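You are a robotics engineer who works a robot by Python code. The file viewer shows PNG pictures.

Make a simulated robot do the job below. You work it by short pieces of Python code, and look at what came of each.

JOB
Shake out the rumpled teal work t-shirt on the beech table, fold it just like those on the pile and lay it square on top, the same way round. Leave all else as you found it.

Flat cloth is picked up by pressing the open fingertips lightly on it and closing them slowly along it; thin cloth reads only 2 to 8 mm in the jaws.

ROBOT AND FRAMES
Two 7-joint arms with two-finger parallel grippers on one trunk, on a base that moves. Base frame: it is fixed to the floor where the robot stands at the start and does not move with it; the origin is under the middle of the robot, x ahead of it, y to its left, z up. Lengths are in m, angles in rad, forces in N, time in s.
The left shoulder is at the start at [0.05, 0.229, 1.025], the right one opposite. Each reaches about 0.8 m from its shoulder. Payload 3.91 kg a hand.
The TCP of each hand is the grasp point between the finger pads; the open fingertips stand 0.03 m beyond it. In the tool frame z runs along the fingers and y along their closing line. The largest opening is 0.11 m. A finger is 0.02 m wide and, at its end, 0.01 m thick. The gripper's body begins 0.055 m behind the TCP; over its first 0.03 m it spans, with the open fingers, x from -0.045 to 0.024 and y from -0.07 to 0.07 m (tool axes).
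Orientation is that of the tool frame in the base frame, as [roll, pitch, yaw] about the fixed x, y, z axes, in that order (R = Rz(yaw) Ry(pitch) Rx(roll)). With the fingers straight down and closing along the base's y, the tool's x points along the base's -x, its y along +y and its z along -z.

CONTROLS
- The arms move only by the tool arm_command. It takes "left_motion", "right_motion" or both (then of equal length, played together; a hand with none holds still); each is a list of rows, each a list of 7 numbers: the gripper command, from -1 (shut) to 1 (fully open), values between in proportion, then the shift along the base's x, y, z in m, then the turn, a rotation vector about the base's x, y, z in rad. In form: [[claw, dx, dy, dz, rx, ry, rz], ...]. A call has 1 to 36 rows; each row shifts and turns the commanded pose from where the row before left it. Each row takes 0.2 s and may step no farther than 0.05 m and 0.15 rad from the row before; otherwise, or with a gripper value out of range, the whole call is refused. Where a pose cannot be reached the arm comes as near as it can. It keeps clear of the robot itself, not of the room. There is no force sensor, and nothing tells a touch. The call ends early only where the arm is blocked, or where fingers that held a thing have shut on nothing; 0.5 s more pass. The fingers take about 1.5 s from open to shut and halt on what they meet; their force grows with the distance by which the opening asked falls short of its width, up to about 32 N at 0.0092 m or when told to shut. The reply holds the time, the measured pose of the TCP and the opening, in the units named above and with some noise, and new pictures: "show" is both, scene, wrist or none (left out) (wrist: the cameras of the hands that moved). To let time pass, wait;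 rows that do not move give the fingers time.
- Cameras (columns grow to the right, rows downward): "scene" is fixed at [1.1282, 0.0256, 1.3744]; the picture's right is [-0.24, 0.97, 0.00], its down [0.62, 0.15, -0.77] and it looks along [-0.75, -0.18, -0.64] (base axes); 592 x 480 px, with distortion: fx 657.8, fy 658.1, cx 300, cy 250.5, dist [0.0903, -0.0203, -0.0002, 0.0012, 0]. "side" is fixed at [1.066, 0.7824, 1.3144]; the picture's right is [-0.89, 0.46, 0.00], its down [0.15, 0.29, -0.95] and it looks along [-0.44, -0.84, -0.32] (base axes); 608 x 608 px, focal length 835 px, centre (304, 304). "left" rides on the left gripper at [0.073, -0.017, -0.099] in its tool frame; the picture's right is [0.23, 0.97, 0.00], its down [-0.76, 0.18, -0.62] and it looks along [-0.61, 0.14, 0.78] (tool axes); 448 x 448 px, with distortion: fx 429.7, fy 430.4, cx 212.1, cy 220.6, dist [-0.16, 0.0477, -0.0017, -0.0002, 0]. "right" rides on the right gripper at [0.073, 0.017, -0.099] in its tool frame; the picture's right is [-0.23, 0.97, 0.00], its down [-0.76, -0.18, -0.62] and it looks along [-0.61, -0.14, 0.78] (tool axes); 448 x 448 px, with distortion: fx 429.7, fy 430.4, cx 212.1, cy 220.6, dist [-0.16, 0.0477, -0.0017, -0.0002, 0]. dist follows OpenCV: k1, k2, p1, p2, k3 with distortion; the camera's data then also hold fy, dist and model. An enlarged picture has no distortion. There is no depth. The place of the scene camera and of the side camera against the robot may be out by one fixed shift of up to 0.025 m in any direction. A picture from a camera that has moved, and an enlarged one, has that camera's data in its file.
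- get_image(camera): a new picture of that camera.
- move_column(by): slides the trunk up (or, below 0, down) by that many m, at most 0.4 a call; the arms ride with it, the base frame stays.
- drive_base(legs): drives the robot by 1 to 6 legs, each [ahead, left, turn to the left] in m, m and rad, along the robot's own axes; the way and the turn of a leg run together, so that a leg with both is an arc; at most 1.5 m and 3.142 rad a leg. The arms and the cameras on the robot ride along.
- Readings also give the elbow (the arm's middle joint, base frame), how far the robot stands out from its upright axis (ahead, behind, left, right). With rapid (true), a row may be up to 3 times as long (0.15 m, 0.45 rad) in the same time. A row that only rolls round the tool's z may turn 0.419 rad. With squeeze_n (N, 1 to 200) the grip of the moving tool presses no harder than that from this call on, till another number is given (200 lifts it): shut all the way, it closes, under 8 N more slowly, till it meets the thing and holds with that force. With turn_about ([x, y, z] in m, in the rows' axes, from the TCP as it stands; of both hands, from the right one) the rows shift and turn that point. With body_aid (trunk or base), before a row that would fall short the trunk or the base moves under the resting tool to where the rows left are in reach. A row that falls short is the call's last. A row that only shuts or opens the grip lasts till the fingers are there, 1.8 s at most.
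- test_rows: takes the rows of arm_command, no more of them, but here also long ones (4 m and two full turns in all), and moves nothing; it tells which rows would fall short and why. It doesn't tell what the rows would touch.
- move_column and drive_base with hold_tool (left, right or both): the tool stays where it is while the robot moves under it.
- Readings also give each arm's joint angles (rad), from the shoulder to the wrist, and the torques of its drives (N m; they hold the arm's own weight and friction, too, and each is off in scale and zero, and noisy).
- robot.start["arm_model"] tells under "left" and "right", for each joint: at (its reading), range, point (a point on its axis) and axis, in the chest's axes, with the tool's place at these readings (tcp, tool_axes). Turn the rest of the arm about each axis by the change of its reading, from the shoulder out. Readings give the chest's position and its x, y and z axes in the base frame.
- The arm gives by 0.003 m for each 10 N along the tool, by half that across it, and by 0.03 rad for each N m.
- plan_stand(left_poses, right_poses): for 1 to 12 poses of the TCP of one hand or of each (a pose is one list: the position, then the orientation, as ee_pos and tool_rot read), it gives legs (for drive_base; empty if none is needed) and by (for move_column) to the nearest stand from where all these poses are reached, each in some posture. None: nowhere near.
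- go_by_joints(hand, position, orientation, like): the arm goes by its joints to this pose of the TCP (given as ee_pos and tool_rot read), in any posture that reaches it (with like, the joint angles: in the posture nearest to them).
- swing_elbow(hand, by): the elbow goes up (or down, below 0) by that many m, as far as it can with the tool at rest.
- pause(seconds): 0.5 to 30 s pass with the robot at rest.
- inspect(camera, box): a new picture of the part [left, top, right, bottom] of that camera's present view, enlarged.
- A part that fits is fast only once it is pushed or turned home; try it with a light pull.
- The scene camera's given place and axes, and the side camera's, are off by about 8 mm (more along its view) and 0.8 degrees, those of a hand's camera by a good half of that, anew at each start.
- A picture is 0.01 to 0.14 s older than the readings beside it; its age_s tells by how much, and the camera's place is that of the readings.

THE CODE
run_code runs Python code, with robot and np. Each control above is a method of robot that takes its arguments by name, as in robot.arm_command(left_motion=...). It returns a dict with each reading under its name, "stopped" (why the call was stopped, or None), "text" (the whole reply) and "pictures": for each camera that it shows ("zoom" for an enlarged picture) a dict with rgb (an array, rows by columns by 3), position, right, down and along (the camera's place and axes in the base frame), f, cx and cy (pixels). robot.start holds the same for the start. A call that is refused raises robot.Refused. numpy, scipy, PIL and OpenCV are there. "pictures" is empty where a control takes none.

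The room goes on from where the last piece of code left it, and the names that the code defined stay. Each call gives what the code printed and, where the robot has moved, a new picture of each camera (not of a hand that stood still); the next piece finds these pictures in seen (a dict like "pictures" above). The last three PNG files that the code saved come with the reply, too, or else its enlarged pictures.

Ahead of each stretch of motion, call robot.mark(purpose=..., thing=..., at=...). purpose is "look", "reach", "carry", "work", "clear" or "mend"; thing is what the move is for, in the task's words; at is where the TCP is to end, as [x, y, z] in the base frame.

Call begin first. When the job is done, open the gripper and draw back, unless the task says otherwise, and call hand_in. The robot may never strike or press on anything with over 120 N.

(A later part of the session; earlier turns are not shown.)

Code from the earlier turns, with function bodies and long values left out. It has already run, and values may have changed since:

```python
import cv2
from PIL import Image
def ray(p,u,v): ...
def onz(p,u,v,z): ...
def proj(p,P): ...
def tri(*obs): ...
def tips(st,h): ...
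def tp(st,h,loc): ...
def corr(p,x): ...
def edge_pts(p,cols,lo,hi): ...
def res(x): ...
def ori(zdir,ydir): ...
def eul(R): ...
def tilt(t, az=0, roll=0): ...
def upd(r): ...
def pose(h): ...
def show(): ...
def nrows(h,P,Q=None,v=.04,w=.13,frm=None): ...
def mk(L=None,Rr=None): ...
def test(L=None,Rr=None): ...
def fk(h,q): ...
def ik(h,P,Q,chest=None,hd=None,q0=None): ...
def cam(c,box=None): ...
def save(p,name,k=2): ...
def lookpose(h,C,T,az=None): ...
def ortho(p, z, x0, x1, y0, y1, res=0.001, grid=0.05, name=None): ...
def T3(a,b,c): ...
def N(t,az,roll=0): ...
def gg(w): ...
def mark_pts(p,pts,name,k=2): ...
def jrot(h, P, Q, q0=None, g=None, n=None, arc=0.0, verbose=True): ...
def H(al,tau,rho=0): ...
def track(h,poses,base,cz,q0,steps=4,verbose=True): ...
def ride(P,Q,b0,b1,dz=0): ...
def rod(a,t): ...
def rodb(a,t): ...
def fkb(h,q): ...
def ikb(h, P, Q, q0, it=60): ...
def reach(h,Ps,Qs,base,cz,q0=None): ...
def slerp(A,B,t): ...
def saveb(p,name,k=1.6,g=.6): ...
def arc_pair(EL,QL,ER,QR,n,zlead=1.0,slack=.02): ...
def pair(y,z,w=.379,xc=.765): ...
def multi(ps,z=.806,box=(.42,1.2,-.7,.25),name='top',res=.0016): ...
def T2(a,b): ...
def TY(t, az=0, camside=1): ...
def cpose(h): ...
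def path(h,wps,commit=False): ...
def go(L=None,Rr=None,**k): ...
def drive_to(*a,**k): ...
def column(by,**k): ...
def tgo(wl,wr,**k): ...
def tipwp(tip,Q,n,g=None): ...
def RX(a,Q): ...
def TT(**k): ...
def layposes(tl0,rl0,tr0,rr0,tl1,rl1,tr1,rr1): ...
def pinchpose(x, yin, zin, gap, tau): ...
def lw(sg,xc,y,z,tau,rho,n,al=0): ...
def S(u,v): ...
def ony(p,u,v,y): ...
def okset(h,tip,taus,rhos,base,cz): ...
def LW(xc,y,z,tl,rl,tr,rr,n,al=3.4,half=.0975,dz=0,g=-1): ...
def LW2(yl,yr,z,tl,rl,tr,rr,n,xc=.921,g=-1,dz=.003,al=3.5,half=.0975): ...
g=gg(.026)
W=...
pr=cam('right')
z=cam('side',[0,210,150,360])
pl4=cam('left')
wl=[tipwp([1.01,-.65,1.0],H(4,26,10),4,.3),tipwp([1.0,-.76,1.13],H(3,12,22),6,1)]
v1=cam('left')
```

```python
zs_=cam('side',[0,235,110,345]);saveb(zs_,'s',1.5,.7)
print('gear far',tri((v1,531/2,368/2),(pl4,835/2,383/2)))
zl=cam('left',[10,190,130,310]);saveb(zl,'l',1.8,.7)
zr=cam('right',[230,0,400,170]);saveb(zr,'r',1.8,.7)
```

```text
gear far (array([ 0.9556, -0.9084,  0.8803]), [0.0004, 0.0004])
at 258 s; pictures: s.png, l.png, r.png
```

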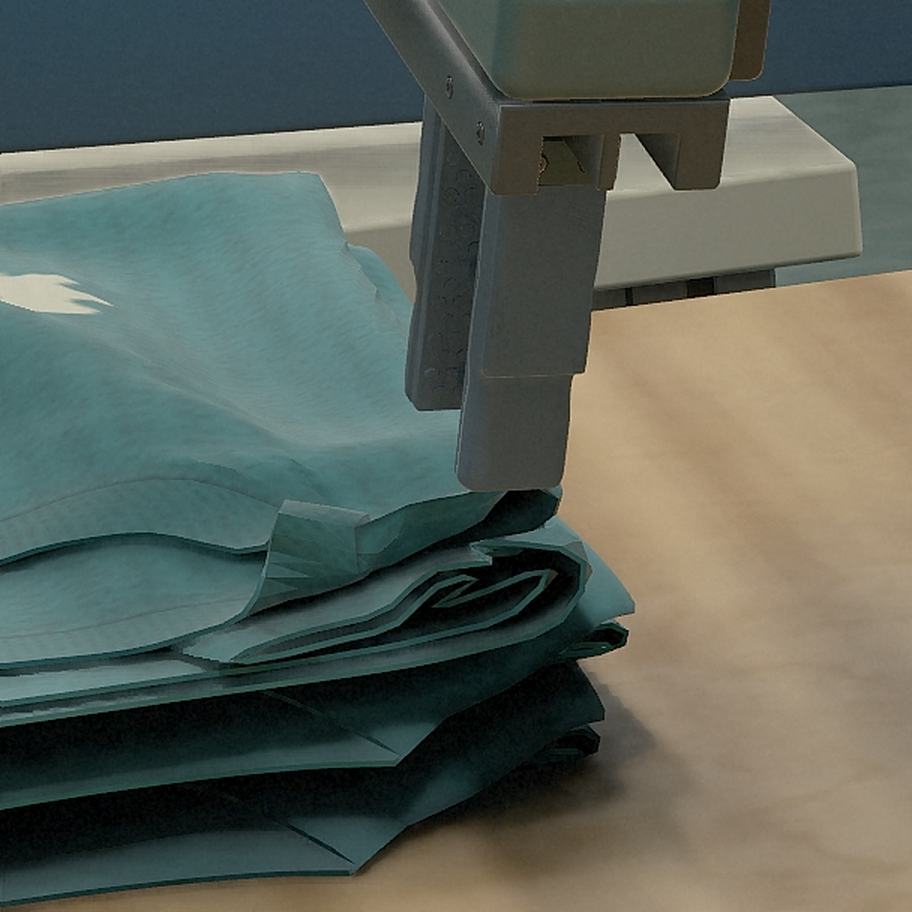

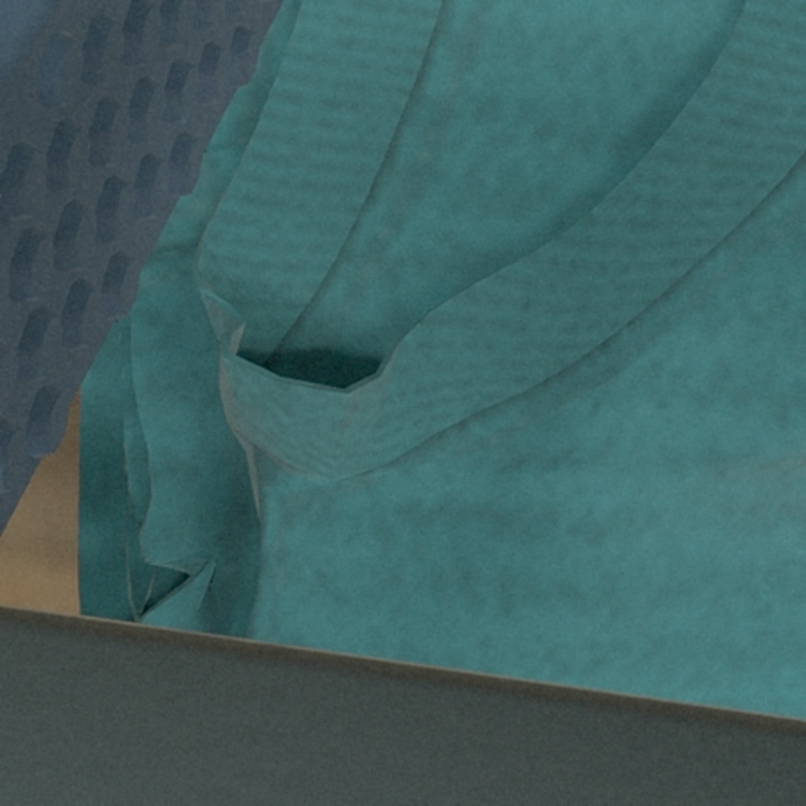

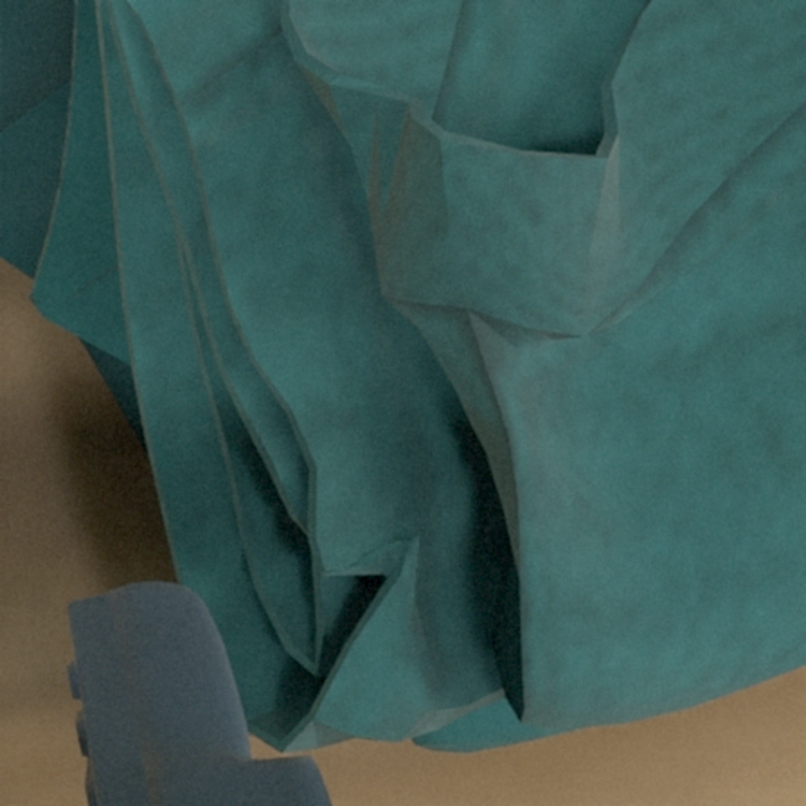

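```python
def onx(p,u,v,x):
    o,d=ray(p,u,v); return o+d*(x-o[0])/d[0]
for uv in ((318,175),(220,173),(100,192),(0,207)): print('fold top',ony(zs_,uv[0]/1.5,uv[1]/1.5,-1.005).round(3))
print('gear near tooth',tri((zs_,110/1.5,305/1.5),(v1,473/2,529/2)))
print('collar stand',tri((zs_,285/1.5,501/1.5),(zr,600/1.8,155/1.8)),tri((zs_,285/1.5,501/1.5),(zl,350/1.8,390/1.8)))
print('near shoulder',tri((zs_,555/1.5,495/1.5),(zr,522/1.8,720/1.8)))
print('hem corner',tri((zs_,582/1.5,560/1.5),(zr,285/1.8,750/1.8)))
print('far shoulder',tri((v1,180/2,90/2),(pl4,627/2,130/2)),'far hem corner',tri((v1,112/2,57/2),(pl4,515/2,70/2)))
print('collar front',tri((v1,288/2,345/2),(pl4,638/2,385/2)))
print('far gear teeth',tri((v1,527/2,299/2),(pl4,856/2,322/2)))
Image.fromarray(ortho(zs_,.87,.76,.96,-1.06,-.66,res=.0005)).save('top.png')
saveb(pl4,'l',2,.8)
za_=cam('left',[30,0,390,360]);g_=cv2.cvtColor(za_['rgb'],cv2.COLOR_RGB2GRAY).astype(np.float32);g_=cv2.GaussianBlur(g_,(0,0),1.5)
Image.fromarray(np.clip((g_-70)*5,0,255).astype(np.uint8)).resize((896,896)).save('shade.png')
```

```text
fold top [ 0.798 -1.005  0.865]
fold top [ 0.822 -1.005  0.868]
fold top [ 0.851 -1.005  0.867]
fold top [ 0.876 -1.005  0.866]
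gear near tooth (array([ 0.8611, -0.9109,  0.8638]), [0.0023, 0.0023])
collar stand (array([ 0.8542, -0.7179,  0.868 ]), [0.0003, 0.0003]) (array([ 0.852 , -0.7229,  0.8672]), [0.002, 0.002])
near shoulder (array([ 0.7985, -0.714 ,  0.8621]), [0.0006, 0.0006])
hem corner (array([ 0.7979, -0.6905,  0.854 ]), [0.0003, 0.0003])
far shoulder (array([ 1.0424, -0.7153,  0.8613]), [0.0009, 0.0009]) far hem corner (array([ 1.0493, -0.6831,  0.8478]), [0.0004, 0.0004])
collar front (array([ 0.9431, -0.7923,  0.8532]), [0.0063, 0.0063])
far gear teeth (array([ 0.9878, -0.896 ,  0.8785]), [0.0014, 0.0014])
at 258 s; pictures: top.png, l.png, shade.png
```

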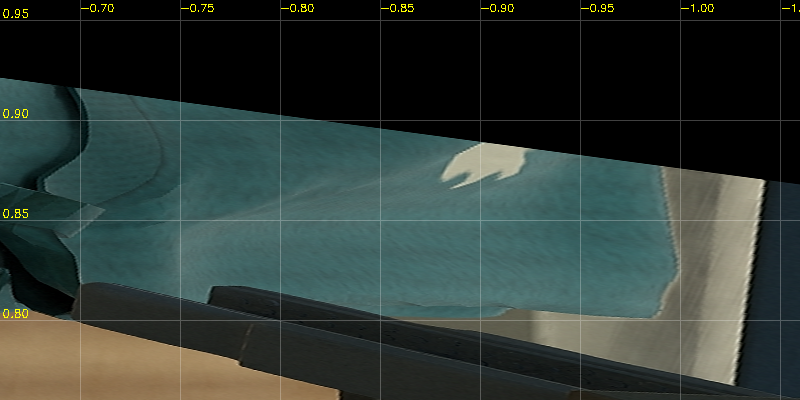

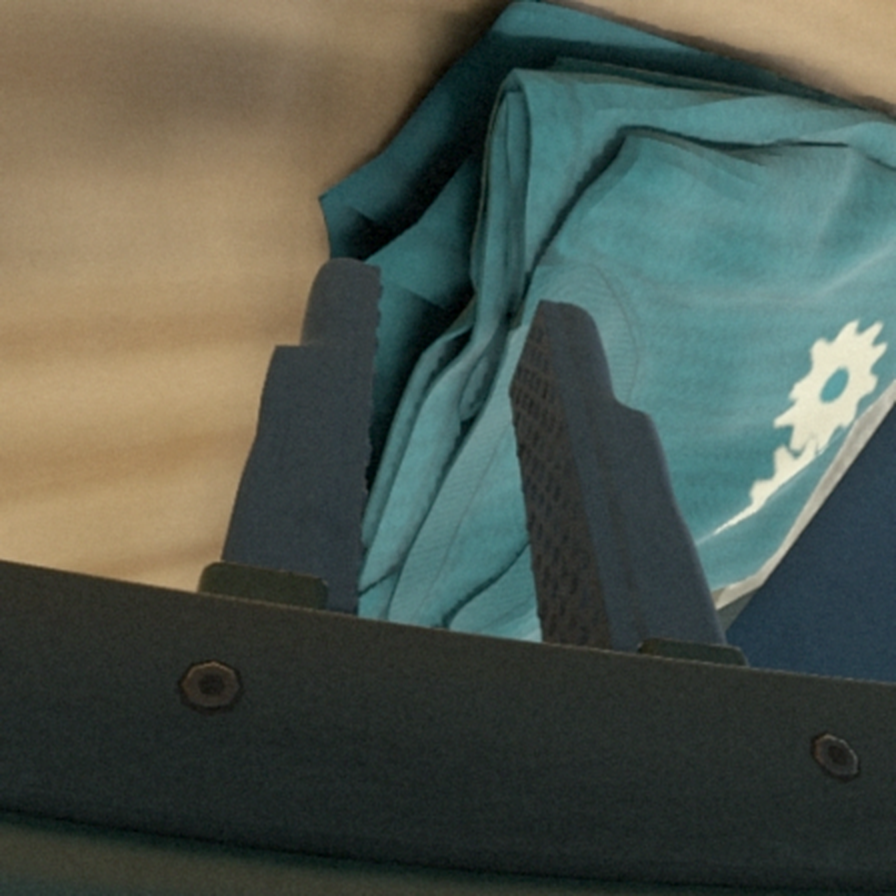

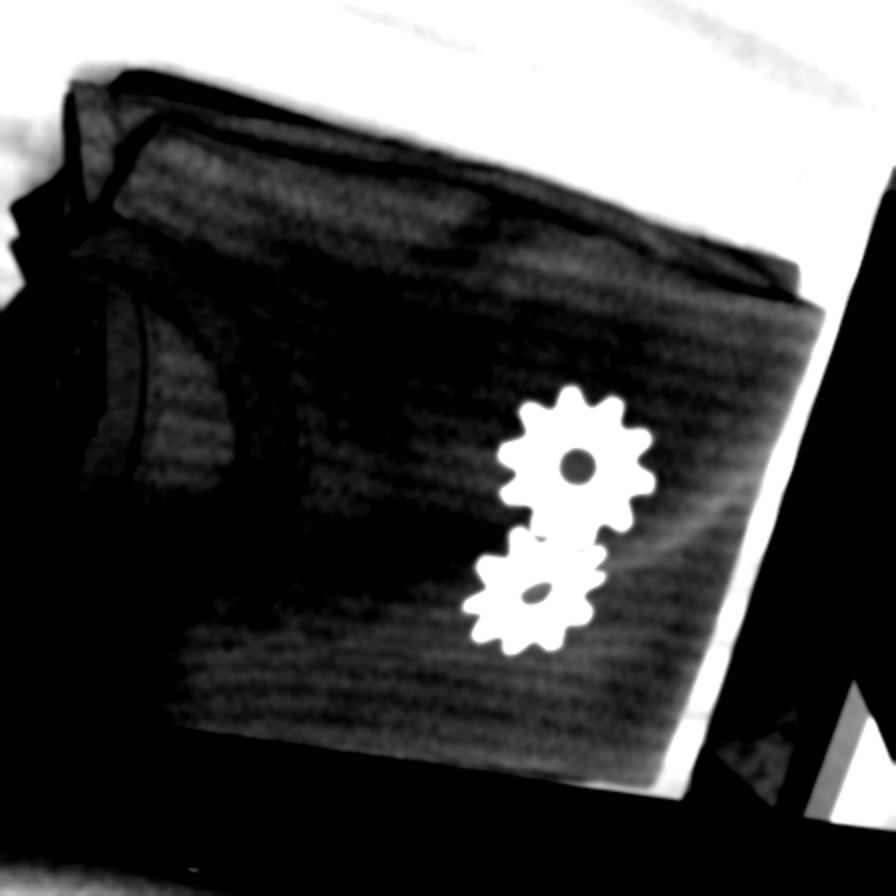

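```python
wl=[tipwp([.95,-.66,1.14],H(0,12,18),4,1),tipwp([.84,-.52,1.13],H(-4,12,14),5,1)]
wr=[tipwp([.79,-.66,.96],H(2,8,7),4,.2),tipwp([.70,-.74,1.04],H(-4,0,7),5,1)]
robot.mark(purpose='clear',thing='teal work t-shirt',at=wr[-1][0].round(3).tolist())
tgo(wl,wr)
saveb(cam('side',[0,225,130,355]),'s',1.5,.7);saveb(cam('left'),'l',2,.7)
```

```text
TEST every row is in reach
left [0.8327, -0.5138, 1.1585] [2.925, -0.241, -0.016] gap 0.1095 q [1.885, 1.136, -1.361, 1.932, -1.351, 1.67, 1.012] elb [0.6439, -0.241, 1.2141]
right [0.6963, -0.7405, 1.0709] [3.141, -0.124, -0.068] gap 0.11 q [1.885, 0.229, -1.545, 1.941, -1.375, 1.552, 1.581] elb [0.6351, -1.0371, 1.2589]
t 259.9 base [0.3575, -0.6923, -0.202] chest [0.3573, -0.6946, 1.1643] stopped None
at 260 s; pictures: scene, right, left, side, s.png, l.png
```

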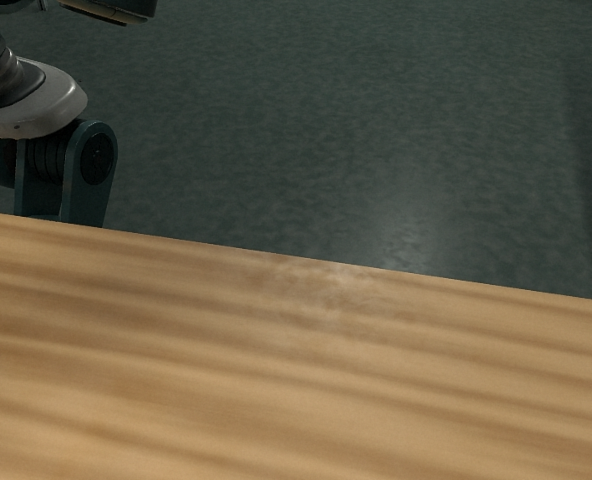

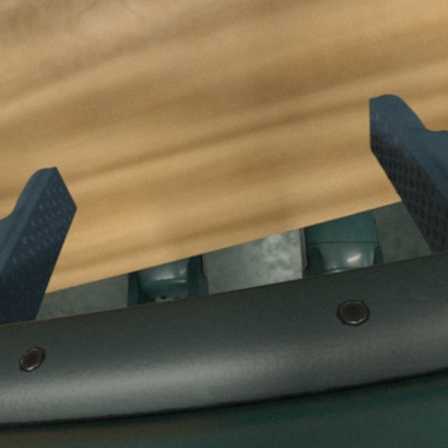

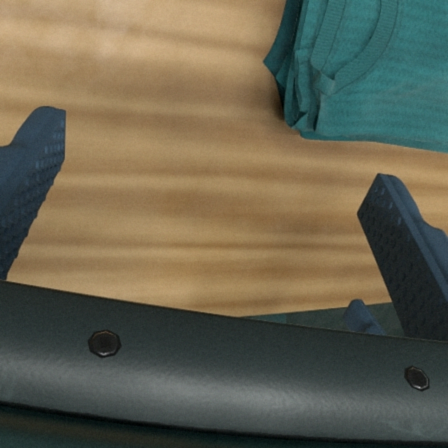

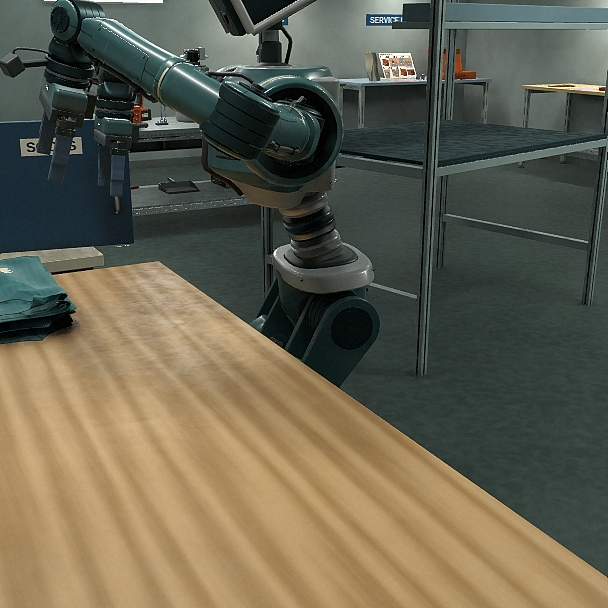

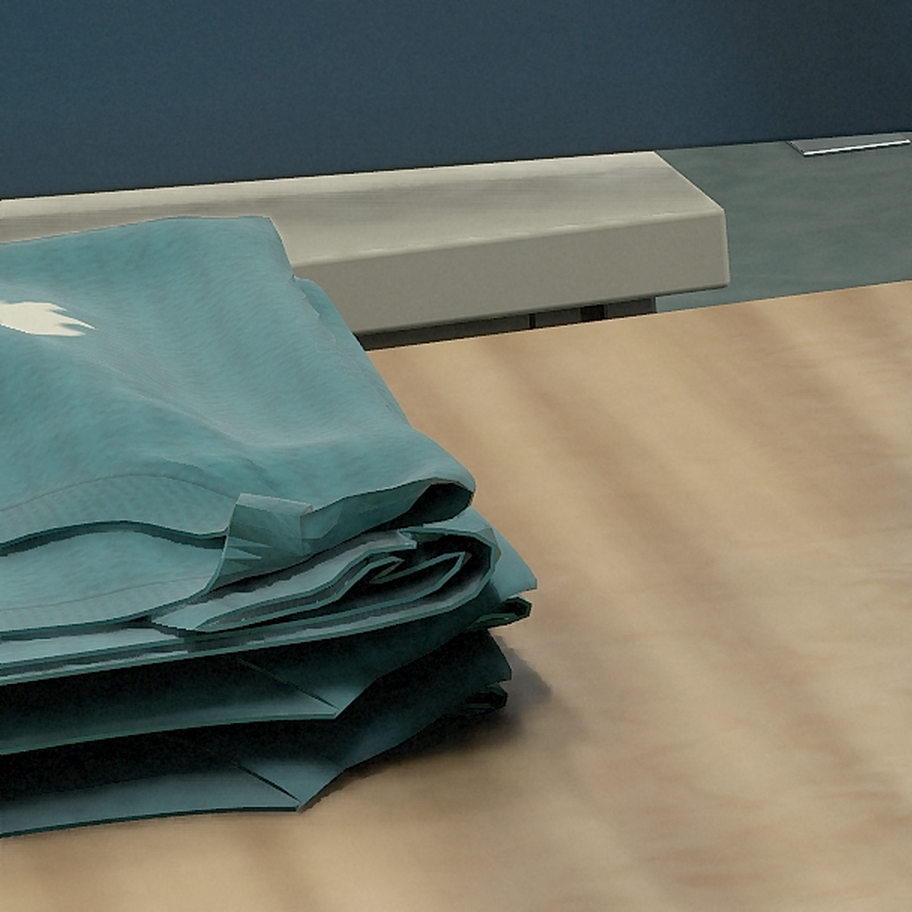

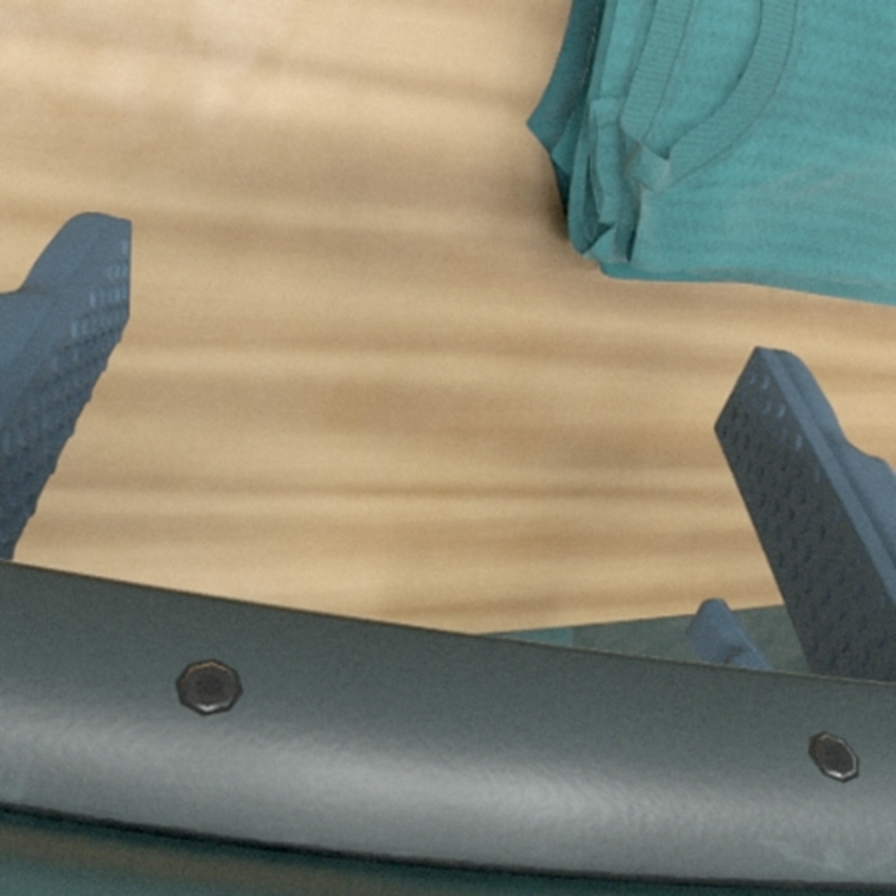

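Request:
hand_in()

```text
Handed in.
```

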